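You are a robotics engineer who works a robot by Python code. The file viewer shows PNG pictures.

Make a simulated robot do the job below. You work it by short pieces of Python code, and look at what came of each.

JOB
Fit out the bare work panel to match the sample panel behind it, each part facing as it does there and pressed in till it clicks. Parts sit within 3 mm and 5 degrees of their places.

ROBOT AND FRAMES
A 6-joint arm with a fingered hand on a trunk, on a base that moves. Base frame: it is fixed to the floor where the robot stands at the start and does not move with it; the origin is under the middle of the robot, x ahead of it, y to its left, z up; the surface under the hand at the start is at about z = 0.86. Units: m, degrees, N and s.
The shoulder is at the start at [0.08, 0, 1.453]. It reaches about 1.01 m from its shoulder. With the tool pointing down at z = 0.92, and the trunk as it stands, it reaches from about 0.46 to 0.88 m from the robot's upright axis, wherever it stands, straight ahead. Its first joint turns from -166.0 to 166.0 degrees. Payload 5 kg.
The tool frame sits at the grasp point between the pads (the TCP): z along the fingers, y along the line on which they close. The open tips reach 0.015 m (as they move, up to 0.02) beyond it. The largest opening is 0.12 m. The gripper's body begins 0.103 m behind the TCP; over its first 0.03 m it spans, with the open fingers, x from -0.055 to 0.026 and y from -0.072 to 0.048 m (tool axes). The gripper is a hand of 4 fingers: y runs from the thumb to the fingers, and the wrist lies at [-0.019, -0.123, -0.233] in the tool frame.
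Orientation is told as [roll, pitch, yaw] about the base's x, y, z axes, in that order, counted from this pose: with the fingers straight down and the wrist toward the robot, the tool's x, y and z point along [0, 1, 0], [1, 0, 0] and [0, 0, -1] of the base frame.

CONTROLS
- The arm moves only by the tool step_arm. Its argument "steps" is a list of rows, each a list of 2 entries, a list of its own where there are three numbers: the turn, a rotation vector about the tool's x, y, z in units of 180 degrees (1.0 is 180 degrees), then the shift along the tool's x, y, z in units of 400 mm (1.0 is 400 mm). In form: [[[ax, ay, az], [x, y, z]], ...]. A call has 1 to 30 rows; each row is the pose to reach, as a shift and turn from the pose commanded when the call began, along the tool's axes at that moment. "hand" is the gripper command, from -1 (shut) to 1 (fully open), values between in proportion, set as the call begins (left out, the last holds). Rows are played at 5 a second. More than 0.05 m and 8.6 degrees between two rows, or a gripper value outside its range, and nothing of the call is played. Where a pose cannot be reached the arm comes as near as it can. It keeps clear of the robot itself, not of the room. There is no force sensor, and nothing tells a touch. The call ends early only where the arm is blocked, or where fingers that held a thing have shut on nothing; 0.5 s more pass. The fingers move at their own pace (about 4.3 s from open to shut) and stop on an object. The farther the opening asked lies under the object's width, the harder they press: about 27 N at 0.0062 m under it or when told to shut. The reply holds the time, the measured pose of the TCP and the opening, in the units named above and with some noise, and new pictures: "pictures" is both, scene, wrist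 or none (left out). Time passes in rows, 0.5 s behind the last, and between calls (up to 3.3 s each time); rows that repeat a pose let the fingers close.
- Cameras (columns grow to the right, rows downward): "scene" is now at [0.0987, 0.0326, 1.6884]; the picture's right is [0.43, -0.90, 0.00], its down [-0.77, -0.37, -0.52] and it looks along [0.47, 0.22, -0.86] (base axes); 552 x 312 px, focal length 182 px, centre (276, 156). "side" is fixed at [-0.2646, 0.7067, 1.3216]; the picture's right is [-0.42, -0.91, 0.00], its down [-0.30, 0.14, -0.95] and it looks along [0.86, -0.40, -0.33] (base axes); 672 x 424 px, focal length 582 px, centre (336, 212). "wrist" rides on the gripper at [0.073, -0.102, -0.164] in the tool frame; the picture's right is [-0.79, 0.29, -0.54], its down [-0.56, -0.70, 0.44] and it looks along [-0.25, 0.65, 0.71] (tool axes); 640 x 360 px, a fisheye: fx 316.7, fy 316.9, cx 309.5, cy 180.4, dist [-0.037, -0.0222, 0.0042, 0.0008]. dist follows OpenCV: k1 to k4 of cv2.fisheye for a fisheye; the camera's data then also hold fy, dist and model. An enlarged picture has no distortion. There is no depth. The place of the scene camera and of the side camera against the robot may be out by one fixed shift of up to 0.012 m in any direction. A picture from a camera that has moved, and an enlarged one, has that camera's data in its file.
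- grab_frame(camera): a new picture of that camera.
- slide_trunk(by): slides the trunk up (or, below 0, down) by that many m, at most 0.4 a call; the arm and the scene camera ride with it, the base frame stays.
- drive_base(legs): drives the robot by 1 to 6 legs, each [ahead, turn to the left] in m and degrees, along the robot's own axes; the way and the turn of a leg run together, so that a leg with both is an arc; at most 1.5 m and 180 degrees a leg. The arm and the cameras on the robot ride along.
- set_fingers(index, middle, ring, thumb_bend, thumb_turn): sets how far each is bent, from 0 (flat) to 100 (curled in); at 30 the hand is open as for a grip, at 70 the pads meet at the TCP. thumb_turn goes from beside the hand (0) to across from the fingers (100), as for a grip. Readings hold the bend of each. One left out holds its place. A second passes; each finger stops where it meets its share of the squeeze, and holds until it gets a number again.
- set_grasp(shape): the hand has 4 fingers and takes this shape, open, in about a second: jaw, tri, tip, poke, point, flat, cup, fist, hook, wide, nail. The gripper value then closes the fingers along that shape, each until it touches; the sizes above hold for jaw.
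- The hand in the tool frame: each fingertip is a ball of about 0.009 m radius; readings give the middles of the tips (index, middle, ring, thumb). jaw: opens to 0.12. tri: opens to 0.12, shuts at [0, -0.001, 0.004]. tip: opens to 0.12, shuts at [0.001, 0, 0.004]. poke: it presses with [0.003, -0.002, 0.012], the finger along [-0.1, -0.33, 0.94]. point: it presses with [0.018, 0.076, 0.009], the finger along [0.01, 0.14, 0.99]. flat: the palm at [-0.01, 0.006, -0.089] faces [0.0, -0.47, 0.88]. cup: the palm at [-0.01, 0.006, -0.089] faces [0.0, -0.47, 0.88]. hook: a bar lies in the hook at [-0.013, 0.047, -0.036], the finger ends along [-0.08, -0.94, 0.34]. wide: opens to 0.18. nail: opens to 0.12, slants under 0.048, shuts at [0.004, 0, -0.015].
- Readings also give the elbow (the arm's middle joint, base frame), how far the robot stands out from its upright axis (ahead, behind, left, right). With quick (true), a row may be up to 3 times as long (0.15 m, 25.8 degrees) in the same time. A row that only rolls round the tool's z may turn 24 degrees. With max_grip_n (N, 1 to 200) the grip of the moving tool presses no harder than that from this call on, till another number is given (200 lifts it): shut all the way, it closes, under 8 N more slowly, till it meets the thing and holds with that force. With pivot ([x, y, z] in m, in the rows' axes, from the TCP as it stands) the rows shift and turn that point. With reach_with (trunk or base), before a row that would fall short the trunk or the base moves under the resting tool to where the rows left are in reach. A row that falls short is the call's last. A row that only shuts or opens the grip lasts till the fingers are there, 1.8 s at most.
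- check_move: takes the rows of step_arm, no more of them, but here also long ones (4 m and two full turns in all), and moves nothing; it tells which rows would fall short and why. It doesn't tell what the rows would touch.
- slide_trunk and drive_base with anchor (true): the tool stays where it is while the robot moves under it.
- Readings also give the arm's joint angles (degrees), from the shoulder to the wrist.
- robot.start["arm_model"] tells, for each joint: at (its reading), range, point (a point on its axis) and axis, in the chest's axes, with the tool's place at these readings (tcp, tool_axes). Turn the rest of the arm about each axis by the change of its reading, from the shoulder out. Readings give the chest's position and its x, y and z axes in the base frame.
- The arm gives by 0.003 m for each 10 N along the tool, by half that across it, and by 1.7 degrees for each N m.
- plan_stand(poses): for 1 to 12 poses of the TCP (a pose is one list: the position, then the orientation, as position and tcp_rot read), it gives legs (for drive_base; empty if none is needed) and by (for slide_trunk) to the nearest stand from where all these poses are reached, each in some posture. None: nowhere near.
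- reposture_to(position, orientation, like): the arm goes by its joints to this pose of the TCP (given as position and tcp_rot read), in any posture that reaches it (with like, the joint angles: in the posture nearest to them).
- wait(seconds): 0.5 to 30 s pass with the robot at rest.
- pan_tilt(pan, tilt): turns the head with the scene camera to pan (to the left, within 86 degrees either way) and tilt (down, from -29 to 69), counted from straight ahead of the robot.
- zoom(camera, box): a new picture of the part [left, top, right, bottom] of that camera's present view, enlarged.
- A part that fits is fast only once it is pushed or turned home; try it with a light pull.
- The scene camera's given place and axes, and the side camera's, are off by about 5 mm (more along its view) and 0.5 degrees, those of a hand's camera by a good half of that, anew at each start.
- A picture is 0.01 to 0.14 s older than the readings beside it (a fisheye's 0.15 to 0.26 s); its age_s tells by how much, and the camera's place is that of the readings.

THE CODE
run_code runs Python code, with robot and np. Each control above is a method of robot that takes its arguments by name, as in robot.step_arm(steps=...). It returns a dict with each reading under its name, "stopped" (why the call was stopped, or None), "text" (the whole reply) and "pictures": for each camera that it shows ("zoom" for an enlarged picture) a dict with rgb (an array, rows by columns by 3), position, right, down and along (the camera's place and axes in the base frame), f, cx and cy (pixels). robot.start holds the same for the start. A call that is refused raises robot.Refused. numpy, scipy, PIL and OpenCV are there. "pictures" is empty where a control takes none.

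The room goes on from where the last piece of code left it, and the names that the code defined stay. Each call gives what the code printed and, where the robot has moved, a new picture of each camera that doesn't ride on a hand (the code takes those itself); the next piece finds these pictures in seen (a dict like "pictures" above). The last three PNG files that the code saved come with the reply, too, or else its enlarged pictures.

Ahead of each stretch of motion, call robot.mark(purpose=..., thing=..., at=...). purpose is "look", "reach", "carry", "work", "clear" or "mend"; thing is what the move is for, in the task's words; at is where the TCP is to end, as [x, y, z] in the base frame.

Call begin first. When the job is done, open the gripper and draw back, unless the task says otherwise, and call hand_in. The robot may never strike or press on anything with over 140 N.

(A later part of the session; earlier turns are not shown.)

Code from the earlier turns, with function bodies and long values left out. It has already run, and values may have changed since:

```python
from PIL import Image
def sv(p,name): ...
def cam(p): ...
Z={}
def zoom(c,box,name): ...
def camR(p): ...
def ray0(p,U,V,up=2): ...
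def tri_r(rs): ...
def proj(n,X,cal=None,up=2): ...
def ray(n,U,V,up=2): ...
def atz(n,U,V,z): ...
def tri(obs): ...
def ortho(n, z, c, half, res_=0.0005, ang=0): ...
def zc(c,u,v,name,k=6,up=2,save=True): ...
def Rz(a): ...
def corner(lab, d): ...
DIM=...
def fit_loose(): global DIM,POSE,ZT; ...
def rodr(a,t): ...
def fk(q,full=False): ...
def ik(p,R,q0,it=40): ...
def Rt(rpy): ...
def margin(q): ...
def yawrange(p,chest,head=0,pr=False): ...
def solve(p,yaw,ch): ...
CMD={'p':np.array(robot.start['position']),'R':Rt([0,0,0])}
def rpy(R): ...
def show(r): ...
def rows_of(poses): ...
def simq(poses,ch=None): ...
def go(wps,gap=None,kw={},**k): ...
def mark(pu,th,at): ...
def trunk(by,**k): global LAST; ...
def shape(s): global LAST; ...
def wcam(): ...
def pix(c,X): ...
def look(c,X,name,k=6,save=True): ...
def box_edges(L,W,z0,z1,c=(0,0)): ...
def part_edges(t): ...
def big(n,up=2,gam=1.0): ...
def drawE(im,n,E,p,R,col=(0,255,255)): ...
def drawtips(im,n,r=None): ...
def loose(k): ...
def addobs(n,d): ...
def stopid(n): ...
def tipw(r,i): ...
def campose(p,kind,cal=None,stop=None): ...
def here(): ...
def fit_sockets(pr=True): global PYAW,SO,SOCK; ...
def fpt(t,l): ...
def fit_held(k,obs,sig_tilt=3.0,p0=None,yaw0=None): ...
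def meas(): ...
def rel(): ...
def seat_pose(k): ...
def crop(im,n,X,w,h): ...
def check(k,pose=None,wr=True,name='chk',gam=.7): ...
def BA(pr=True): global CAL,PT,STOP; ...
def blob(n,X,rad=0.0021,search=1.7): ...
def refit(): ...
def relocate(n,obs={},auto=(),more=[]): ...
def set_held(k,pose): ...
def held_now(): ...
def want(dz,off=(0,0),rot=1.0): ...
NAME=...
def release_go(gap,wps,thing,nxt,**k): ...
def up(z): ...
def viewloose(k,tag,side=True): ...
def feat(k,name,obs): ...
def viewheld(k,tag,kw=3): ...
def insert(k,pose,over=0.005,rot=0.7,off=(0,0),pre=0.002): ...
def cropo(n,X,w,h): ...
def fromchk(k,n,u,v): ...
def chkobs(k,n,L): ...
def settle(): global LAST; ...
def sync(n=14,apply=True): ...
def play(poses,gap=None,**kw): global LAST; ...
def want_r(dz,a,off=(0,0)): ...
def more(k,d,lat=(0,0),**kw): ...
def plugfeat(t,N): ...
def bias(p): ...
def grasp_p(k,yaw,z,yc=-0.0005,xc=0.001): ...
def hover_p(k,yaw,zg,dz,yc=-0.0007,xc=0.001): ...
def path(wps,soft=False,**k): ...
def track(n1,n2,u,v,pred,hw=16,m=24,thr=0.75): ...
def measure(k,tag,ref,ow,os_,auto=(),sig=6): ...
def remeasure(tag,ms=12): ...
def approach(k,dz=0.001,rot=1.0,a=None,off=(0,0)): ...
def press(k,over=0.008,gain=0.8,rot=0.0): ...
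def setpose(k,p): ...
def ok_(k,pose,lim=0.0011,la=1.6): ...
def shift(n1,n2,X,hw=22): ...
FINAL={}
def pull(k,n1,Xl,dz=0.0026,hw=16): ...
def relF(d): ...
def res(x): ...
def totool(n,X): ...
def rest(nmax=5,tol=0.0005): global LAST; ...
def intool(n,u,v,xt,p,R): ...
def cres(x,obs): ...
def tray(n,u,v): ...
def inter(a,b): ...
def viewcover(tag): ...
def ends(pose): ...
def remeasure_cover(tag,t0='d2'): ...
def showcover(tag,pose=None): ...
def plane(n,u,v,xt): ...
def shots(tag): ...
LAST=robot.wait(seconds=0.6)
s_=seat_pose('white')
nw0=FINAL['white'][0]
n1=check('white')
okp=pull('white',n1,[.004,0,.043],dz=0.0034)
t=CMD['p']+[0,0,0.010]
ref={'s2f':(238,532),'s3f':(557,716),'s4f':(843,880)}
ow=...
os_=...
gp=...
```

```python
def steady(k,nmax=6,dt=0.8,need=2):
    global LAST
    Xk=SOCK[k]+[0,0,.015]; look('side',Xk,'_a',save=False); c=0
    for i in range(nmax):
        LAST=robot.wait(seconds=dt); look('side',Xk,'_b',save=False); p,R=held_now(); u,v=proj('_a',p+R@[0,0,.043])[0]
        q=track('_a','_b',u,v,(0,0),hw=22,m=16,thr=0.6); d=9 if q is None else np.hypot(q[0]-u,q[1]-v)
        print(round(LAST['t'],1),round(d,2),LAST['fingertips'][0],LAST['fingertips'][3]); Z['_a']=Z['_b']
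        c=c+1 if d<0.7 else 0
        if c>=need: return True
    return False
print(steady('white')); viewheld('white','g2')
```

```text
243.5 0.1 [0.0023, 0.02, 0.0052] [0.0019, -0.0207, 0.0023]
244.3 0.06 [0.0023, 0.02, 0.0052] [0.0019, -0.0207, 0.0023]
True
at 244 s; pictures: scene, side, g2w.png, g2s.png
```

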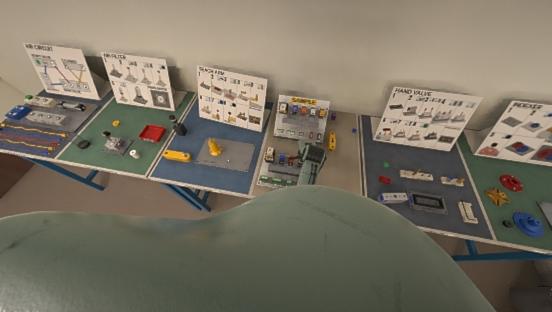

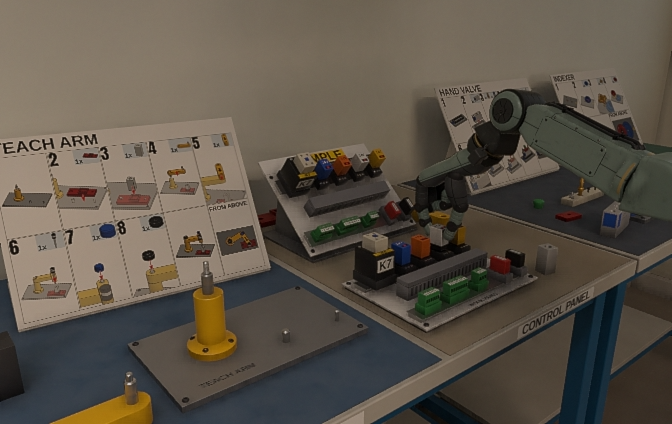

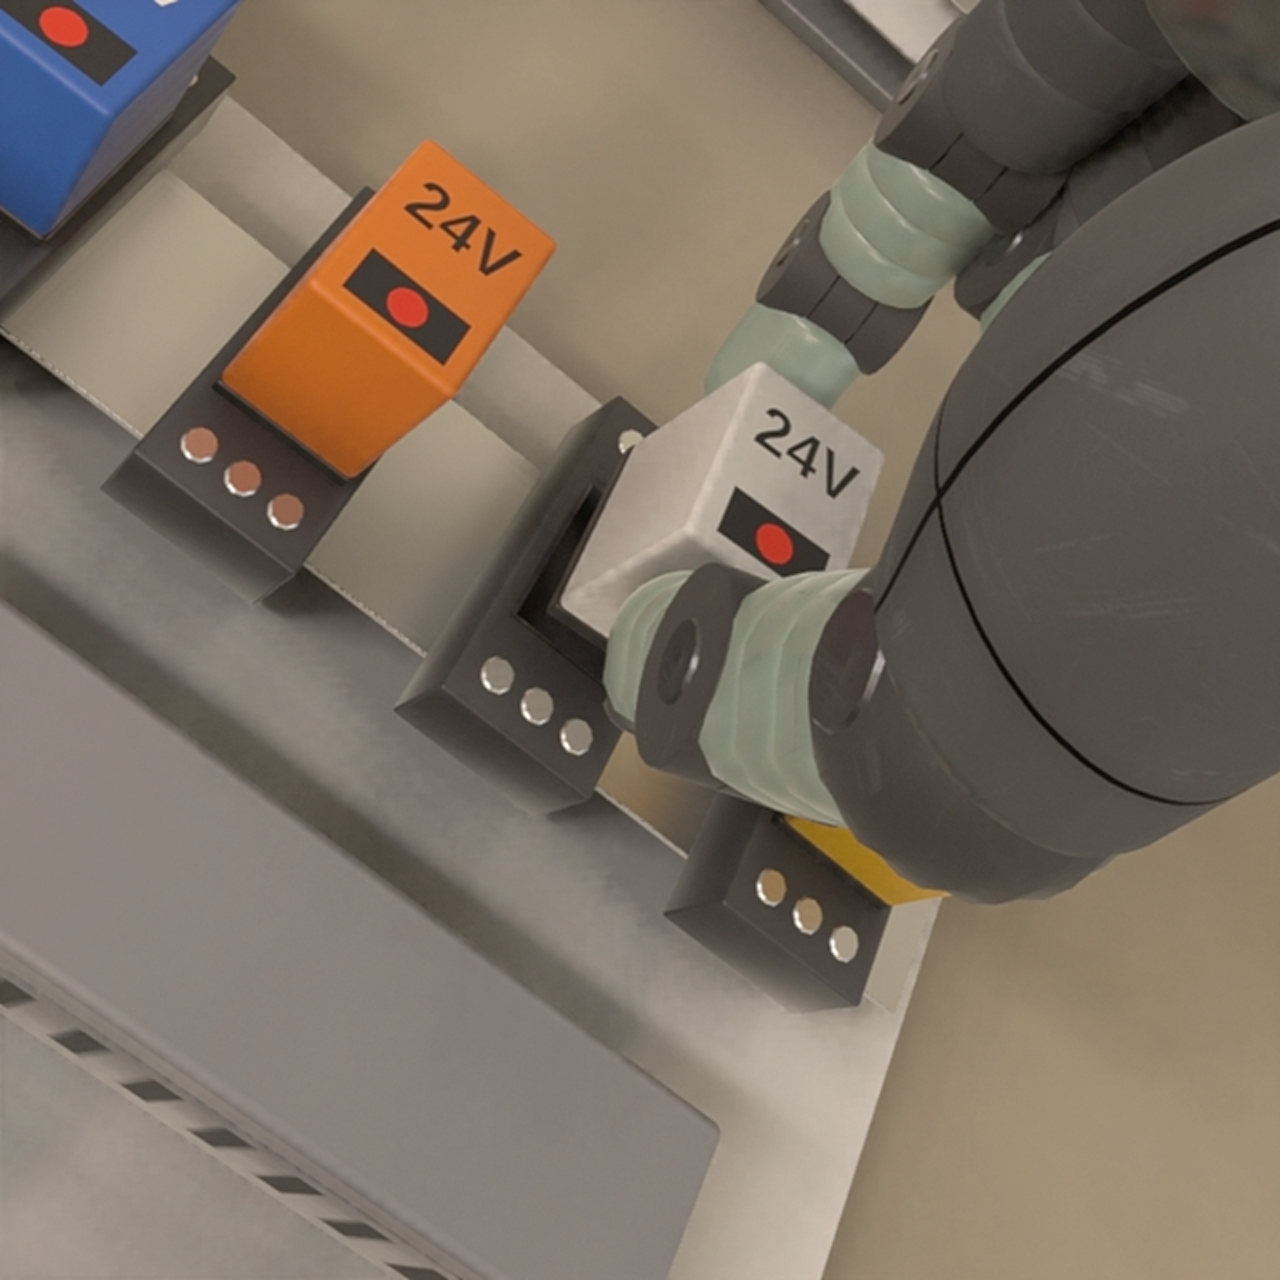

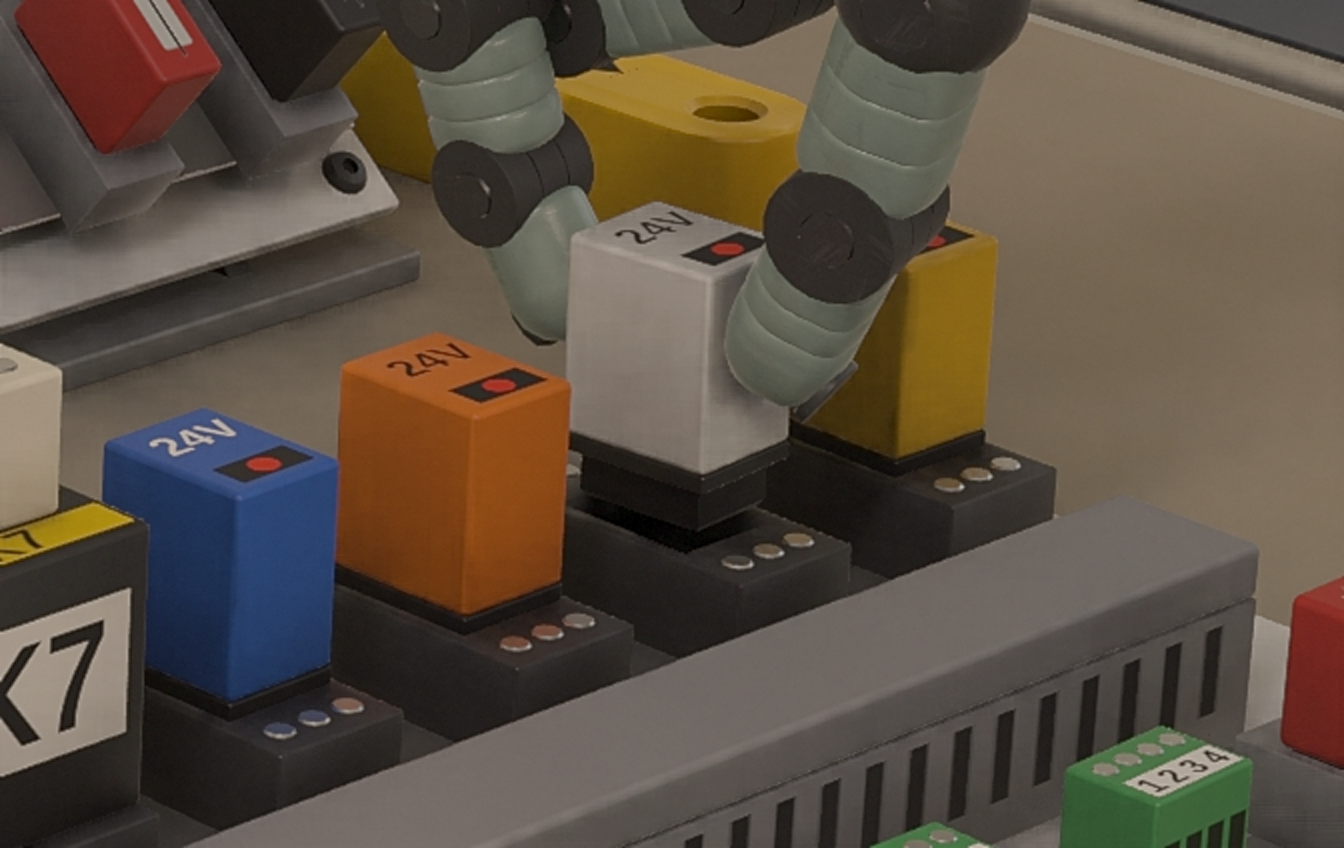

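```python
ref={'s2f':(242,478),'s3f':(536,706),'s4f':(807,916)}
ow={'led':(774,543),'rBL':(736,487),'rBR':(830,557),'rFL':(716,531),'tBL':(760,359),'tBR':(886,451),'gBL':(635,444),'gFL':(557,606),'tFL':(689,531)}
os_={'led':(728,248),'tBL':(571,235),'tBR':(657,200),'rFL':(714,265),'rBL':(680,253),'gFL':(703,478),'gFR':(790,440),'tFL':(712,279),'fFL':(698,530),'fBL':(581,492),'fFR':(764,501)}
gp=measure('white','g2',ref,ow,os_)
if ok_('white',gp,0.004,8):
    w=want(0.001,(0,0),0.9); mark('mend',NAME['white'],w[0]); print(w)
    go([(w[0],w[1])],w=3.5,soft=True); settle(); gp=remeasure('g3')
```

```text
reloc g2w ['s2f', 's3f', 's4f'] [0.98 0.95 1.51] [-0.1  0.8  0.4  0.1 -0.1 -0.9]
white foot vs socket (back,left,up) mm [ 0.37 -1.78  2.57] rot [-0.83  0.65  4.19] sd [0.18 0.19 0.13 0.25 0.22 0.29]
   res [ 1  1  0  1  0 -1  2  0 -1  1  0  4 -2  0 -1  0 -2 -1 -1  0 -1  0  0  1  0  1  1  2  0  0 -2  0 -2 -1  0 -2  0 -3 -1 -3]
(array([0.5823, 0.11  , 0.9217]), array([-0.3086, -0.9273, 18.0878]))
t 245.2 pos [0.5814, 0.1098, 0.9226] rot [-0.3, -0.8, 18.1] err [-0.9 -0.2  0.9] gap 0.022 stop None chest 1.5082
   tips [[0.0023, 0.02, 0.0052], [-0.0108, -0.0026, -0.069], [-0.0331, -0.0049, -0.077], [0.0019, -0.0207, 0.0023]] q [-7.9, 2.0, 0.0, 103.0, 6.5, -67.6, -10.8]
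t 245.7 pos [0.5814, 0.1096, 0.9226] rot [-0.3, -0.8, 18.2] err [-0.9 -0.4  0.9] gap 0.022 stop None chest 1.5082
   tips [[0.0023, 0.02, 0.0052], [-0.0108, -0.0026, -0.069], [-0.0331, -0.0049, -0.077], [0.0019, -0.0207, 0.0023]] q [-7.9, 2.0, 0.0, 103.0, 6.5, -67.6, -10.8]
reloc g3w ['s2f', 's3f', 's4f'] [ 0.43 -1.52  1.66] [-0.3  0.6  0.4  0.  -0.  -1. ]
['w:led', 'w:rBL', 'w:rBR', 'w:rFL', 'w:tBL', 'w:tBR', 'w:gFL', 'w:tFL', 's:led', 's:tBL', 's:tBR', 's:rFL', 's:rBL', 's:gFL', 's:gFR', 's:tFL']
white foot vs socket (back,left,up) mm [ 0.35 -0.12  1.39] rot [-0.34  0.14  1.21] sd [0.24 0.24 0.14 0.31 0.3  0.36]
   res [ 2  1 -1  1  0 -2  2  1 -3  0  1  2  0  1 -2 -1 -1  0 -2 -1  1  0  0  0  1  2  0 -1 -2  0 -1 -1]
at 246 s; pictures: scene, side, chk.png
```

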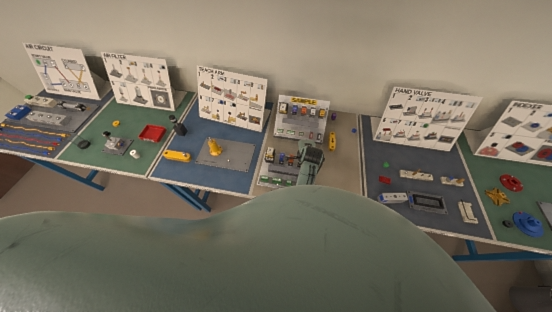

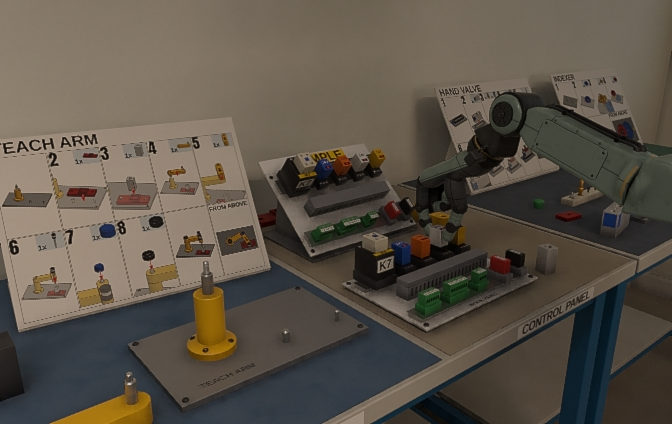

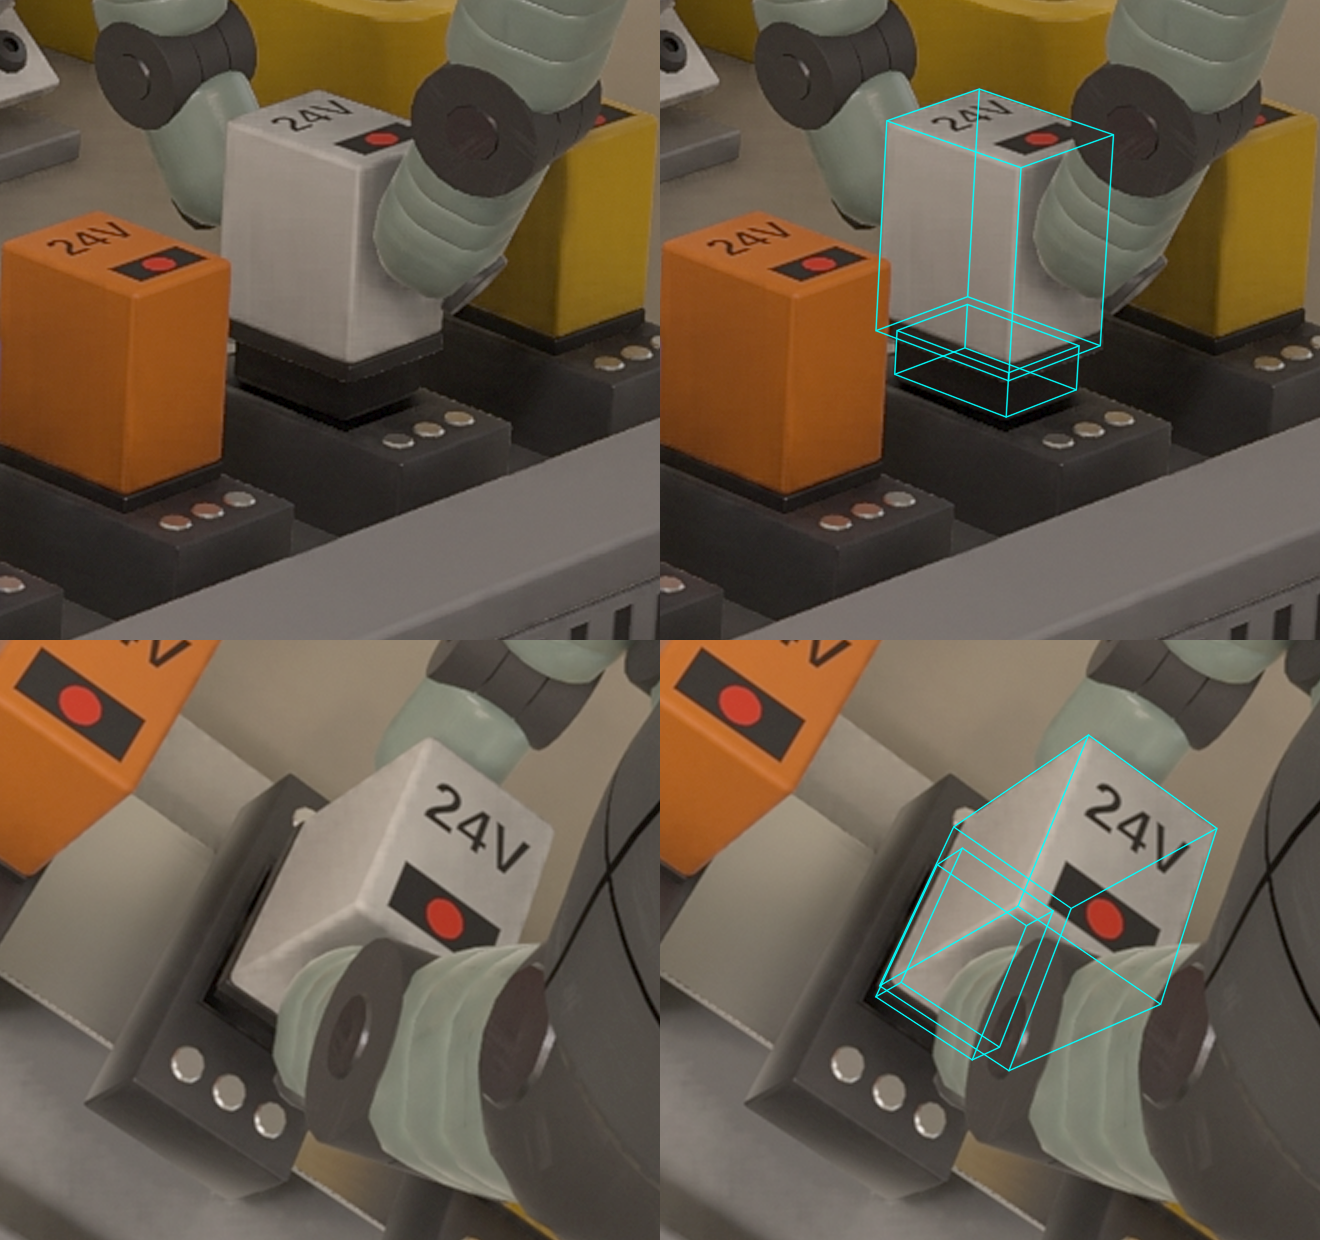

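```python
if ok_('white',gp):
    n1=press('white',over=0.0095,rot=0.3)
    for Xl in([.004,0,.043],fpt('relay','gFL')): shift(nw0+'s',n1+'s',s_[0]+s_[1]@np.array(Xl),12)
    print(LAST['chest axes'])
```

```text
t 247.3 pos [0.5814, 0.1103, 0.9128] rot [-0.5, -1.3, 17.6] err [-0.6  0.3  9.4] gap 0.0223 stop None chest 1.5095
   tips [[0.0023, 0.02, 0.0052], [-0.0108, -0.0026, -0.069], [-0.0331, -0.0049, -0.077], [0.0019, -0.0207, 0.0023]] q [-8.0, 1.7, 0.0, 101.4, 6.2, -65.4, -10.4]
[1.0, 0.0, 0.0019]
  moved right 0.08 up -0.08 mm (match 0.96)
  moved right 0.08 up -0.08 mm (match 0.99)
[[1.0, 0.0, 0.0019], [0.0, 1.0, 0.0004], [-0.0019, -0.0004, 1.0]]
at 247 s; pictures: scene, side, chk.png
```

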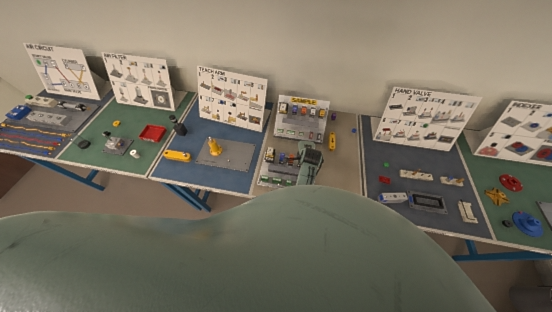

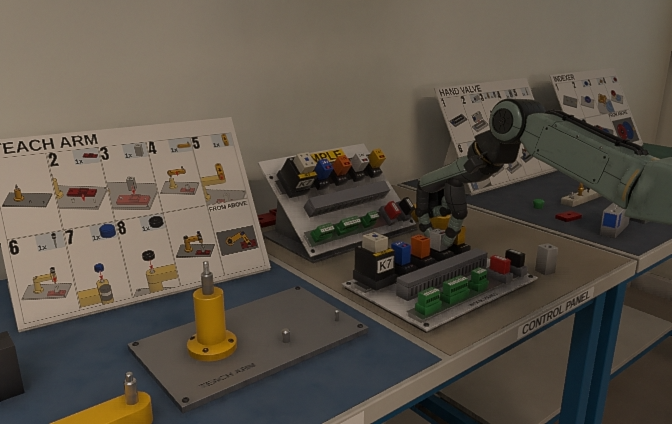

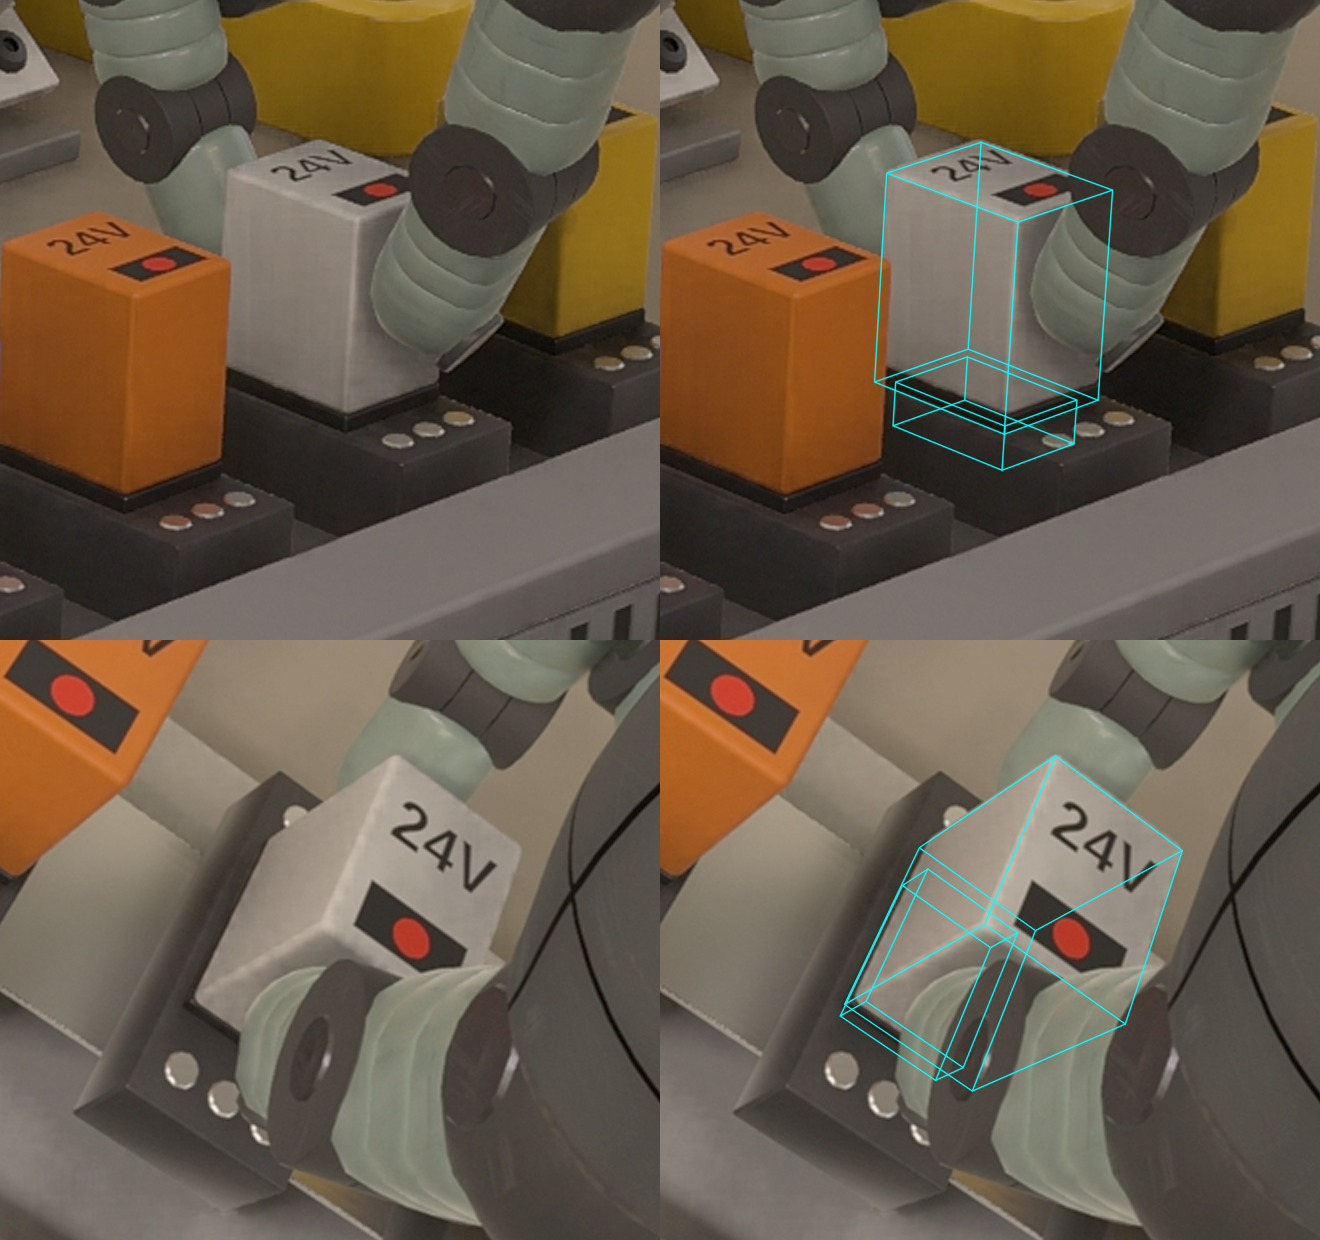

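```python
okp=pull('white',n1,[.004,0,.043],dz=0.0026); print(okp, LAST['chest axes'])
```

```text
t 248.6 pos [0.5814, 0.1091, 0.9149] rot [-0.4, -0.8, 17.7] err [-0.6 -0.9 -0.6] gap 0.0221 stop None chest 1.5083
   tips [[0.0023, 0.02, 0.0052], [-0.0108, -0.0026, -0.069], [-0.0331, -0.0049, -0.077], [0.0019, -0.0207, 0.0023]] q [-8.0, 1.7, 0.0, 102.0, 6.1, -66.4, -10.3]
chest tilt [1.0, 0.0, -0.0004]
  moved right 0.00 up -0.00 mm (match 1.00)
True [[1.0, 0.0, -0.0004], [0.0, 1.0, -0.0001], [0.0004, 0.0001, 1.0]]
at 249 s; pictures: scene, side, chk.png
```

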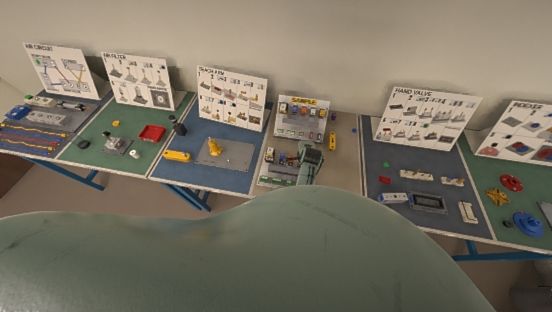

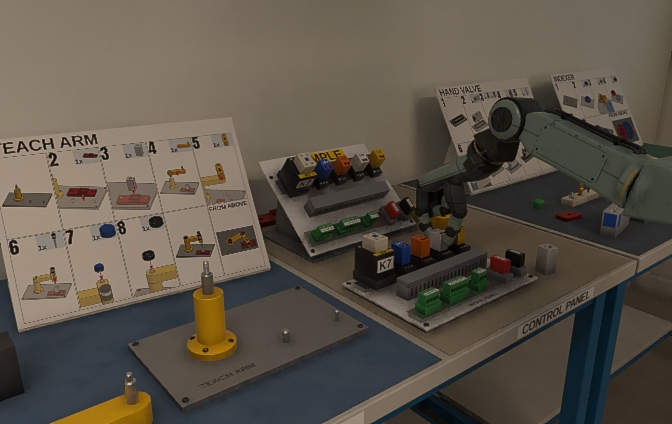

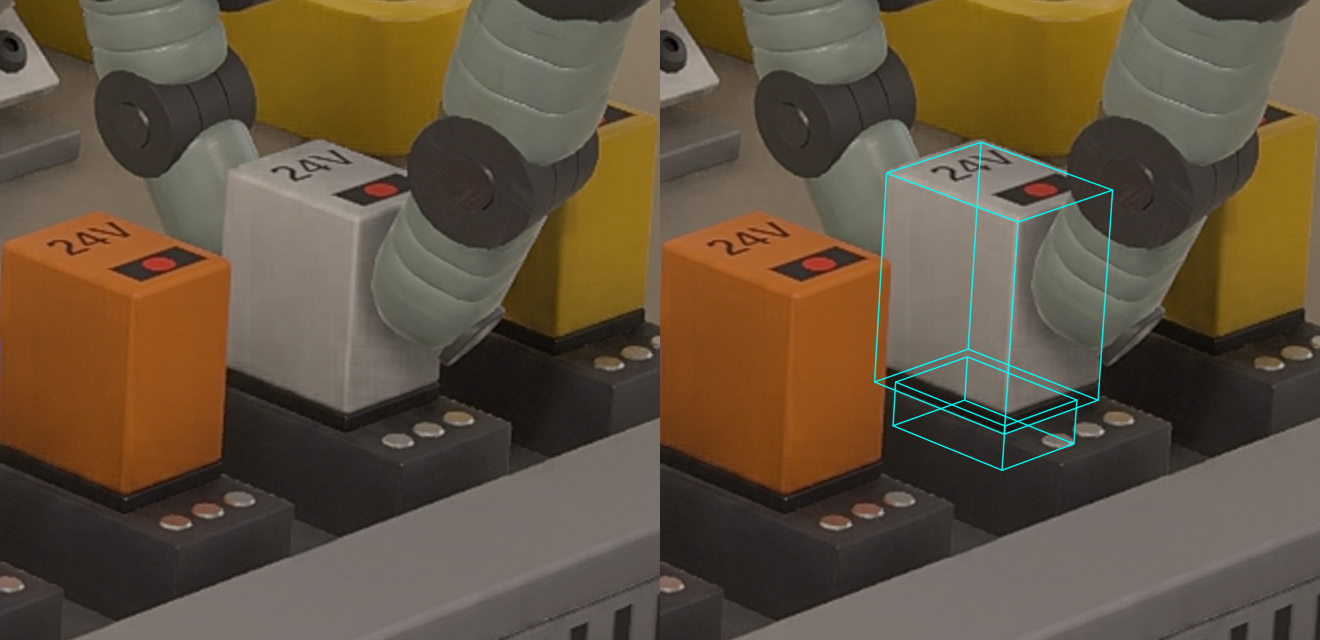

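```python
pe=np.r_[0.56,0.04,1.04]
mark('clear',NAME['white'],pe); play(here(),gap=0.045)
if LAST['finger_gap']>0.04:
    go([up(0.97),(pe,10)],gap=0.09,blend=0.03,v=0.035)
    Xc=SOCK['cover']+[0,0,0.01]
    look('side',Xc,'z0s',k=3,save=False); Image.fromarray(big('z0s',gam=.65)).save('z0s.png')
    look('side',np.r_[0.79,0.22,0.95],'z1s',k=3,save=False); Image.fromarray(big('z1s',gam=.65)).save('z1s.png')
    look('wrist',Xc+[0.08,0.04,0],'z0w',k=1.8,save=False); Image.fromarray(big('z0w',gam=.8)).save('z0w.png')
```

```text
t 250.2 pos [0.5821, 0.1094, 0.9161] rot [-0.4, -0.9, 17.7] err [ 0.1 -0.6  0.6] gap 0.0479 stop None chest 1.5083
   tips [[0.0005, 0.0322, 0.0035], [-0.0106, -0.0041, -0.0567], [-0.0333, -0.0073, -0.0657], [-0.0001, -0.033, 0.0038]] q [-8.0, 1.8, 0.0, 102.2, 6.1, -66.6, -10.3]
t 252.0 pos [0.559, 0.0384, 1.0401] rot [0.1, -0.2, 9.9] err [-1.  -1.6  0.1] gap 0.087 stop None chest 1.5083
   tips [[0.0003, 0.0538, 0.0039], [-0.0106, -0.0041, -0.0567], [-0.0333, -0.0073, -0.0657], [0.0001, -0.0555, 0.003]] q [0.4, 3.4, 0.0, 122.6, 6.2, -89.1, -8.3]
at 252 s; pictures: scene, side, z0s.png, z1s.png, z0w.png
```

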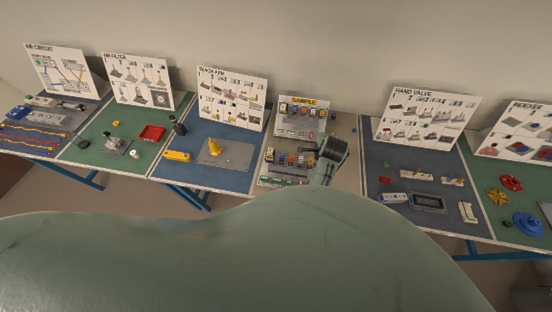

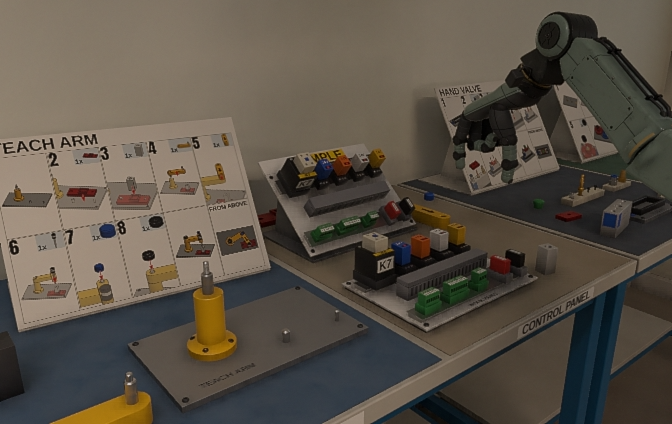

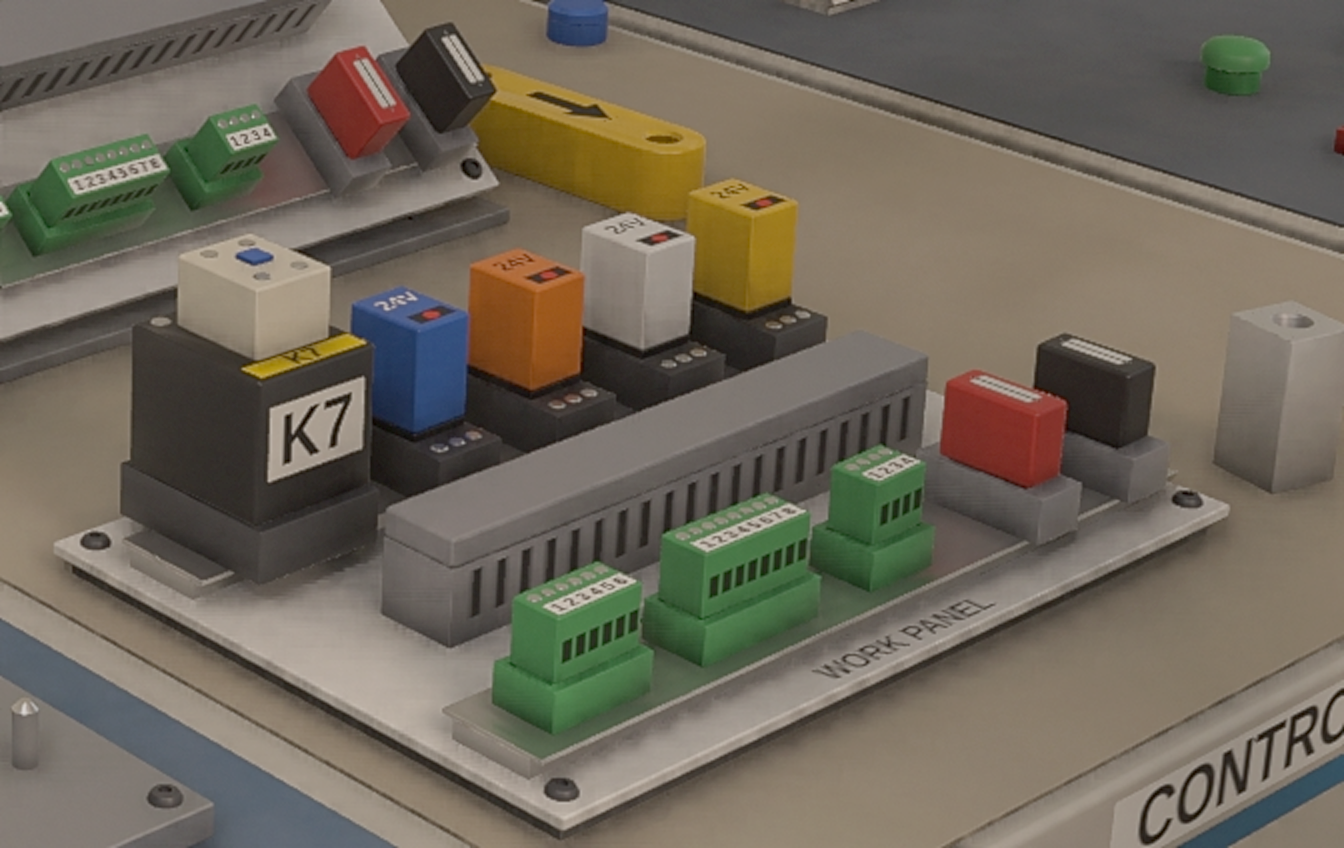

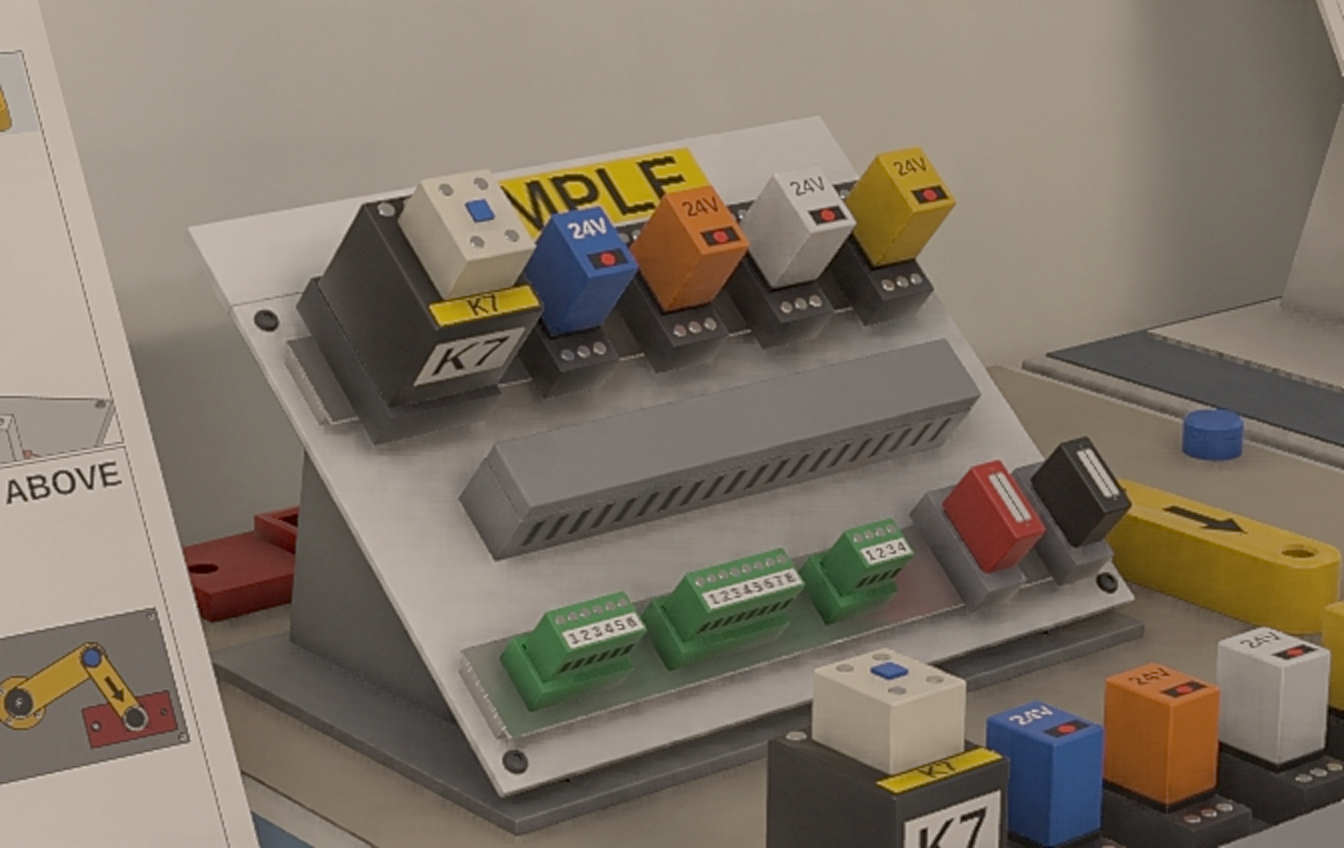

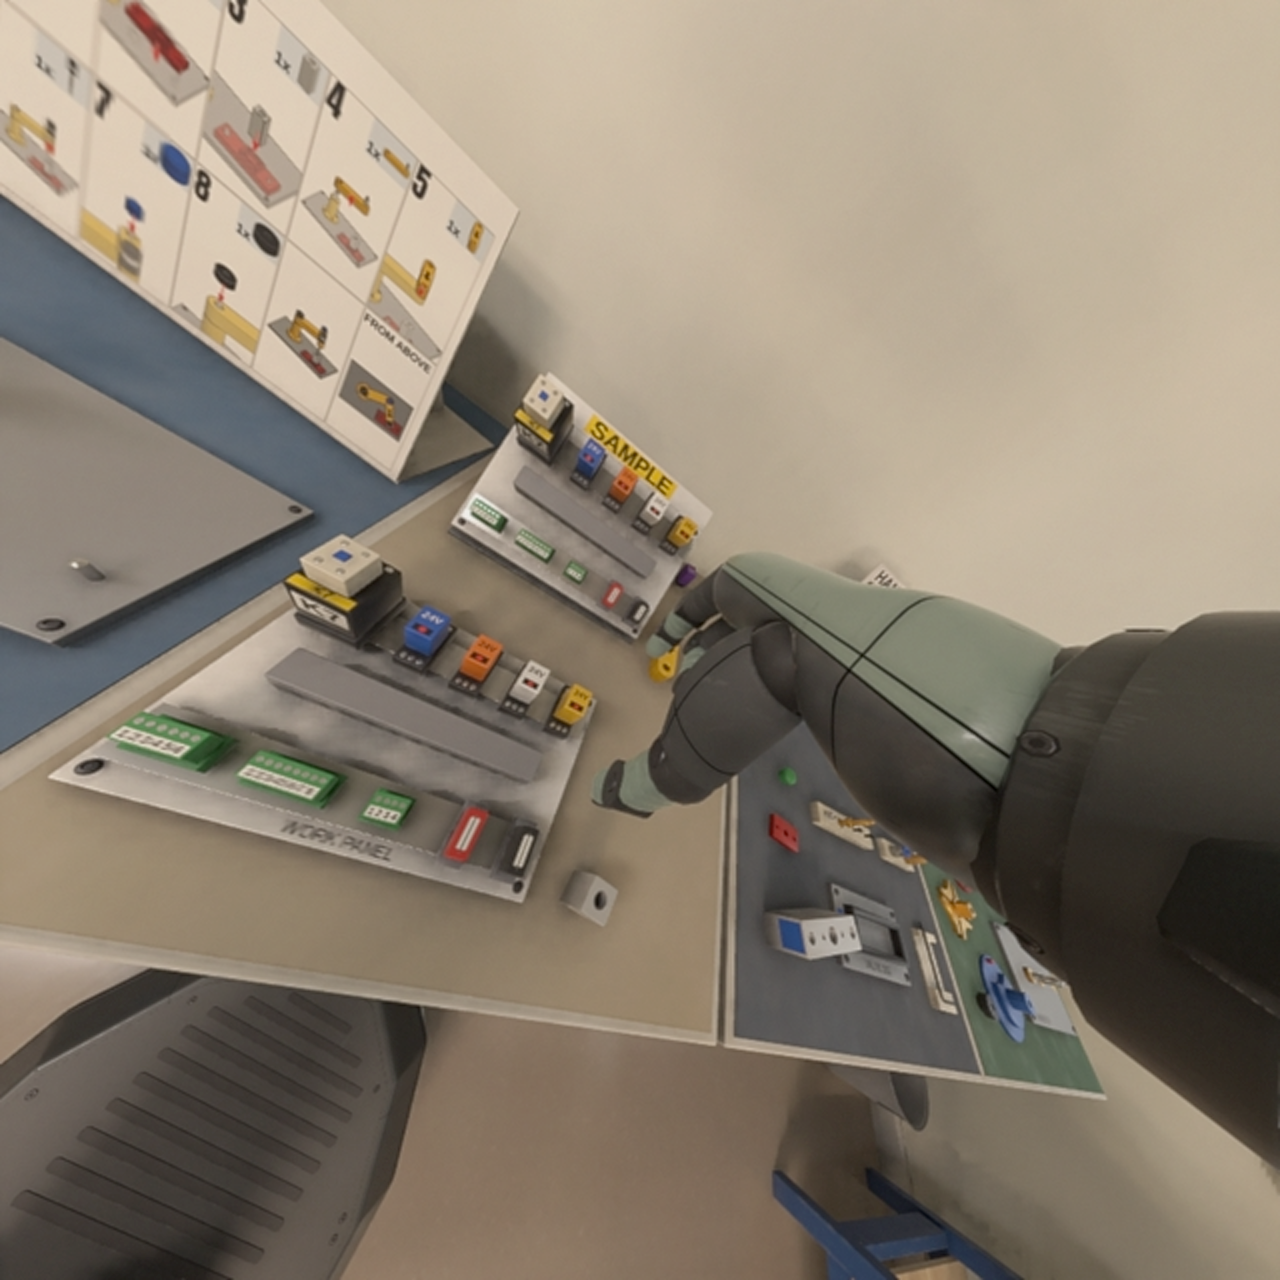

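```python
print(FINAL)
tiles=[]
for k in ['K','aux','blue','orange','white','yellow','g6','g8','g4','red','black']:
    Xk=SOCK[k]+[0,0,.012]; n='fin_'+k+'s'; look('side',Xk,n,save=False); s_=seat_pose(k)
    if k in FINAL:
        print(k,end=' ')
        try: shift(FINAL[k][0]+'s',n,s_[0]+s_[1]@np.array(FINAL[k][1]),14)
        except Exception as e: print(e)
    im=big(n,gam=.55); tiles.append(crop(im,n,SOCK[k]+[0,0,.008 if k!='K' else -0.002],440,420))
shots('db'); sp=seat_pose('cover')
for l in('tBL','tFL','tFR'): print('cover',l,end=' '); shift('das','dbs',sp[0]+sp[1]@corner(l,DIM['cover']),14)
tiles.append(np.zeros_like(tiles[0]))
Image.fromarray(np.vstack([np.hstack(tiles[0:3]),np.hstack(tiles[3:6])])).save('t1.png')
Image.fromarray(np.vstack([np.hstack(tiles[6:9]),np.hstack(tiles[9:12])])).save('t2.png')
```

```text
{'black': ('c18', [0.008, 0, 0.0315]), 'yellow': ('c21', [0.004, 0, 0.043]), 'red': ('c25', [0.008, 0, 0.0315]), 'g8': ('c28', [0, 0.012, 0.026]), 'orange': ('c40', [0.004, 0, 0.043]), 'blue': ('c34', [0.004, 0, 0.043]), 'white': ('c48', [0.004, 0, 0.043]), 'cover': ('da', None)}
blue   moved right 0.08 up -0.00 mm (match 0.98)
orange   moved right 0.00 up -0.00 mm (match 0.93)
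white   moved right 0.00 up -0.00 mm (match 0.94)
yellow   moved right -0.09 up -0.00 mm (match 0.90)
g8   moved right 0.00 up -0.00 mm (match 0.98)
red   moved right 0.08 up -0.00 mm (match 0.98)
black   moved right 0.00 up -0.00 mm (match 0.97)
cover tBL   moved right 0.00 up 0.08 mm (match 1.00)
cover tFL   moved right 0.00 up 0.07 mm (match 0.99)
cover tFR   moved right 0.00 up -0.00 mm (match 0.98)
at 252 s; pictures: raw.png, t1.png, t2.png
```

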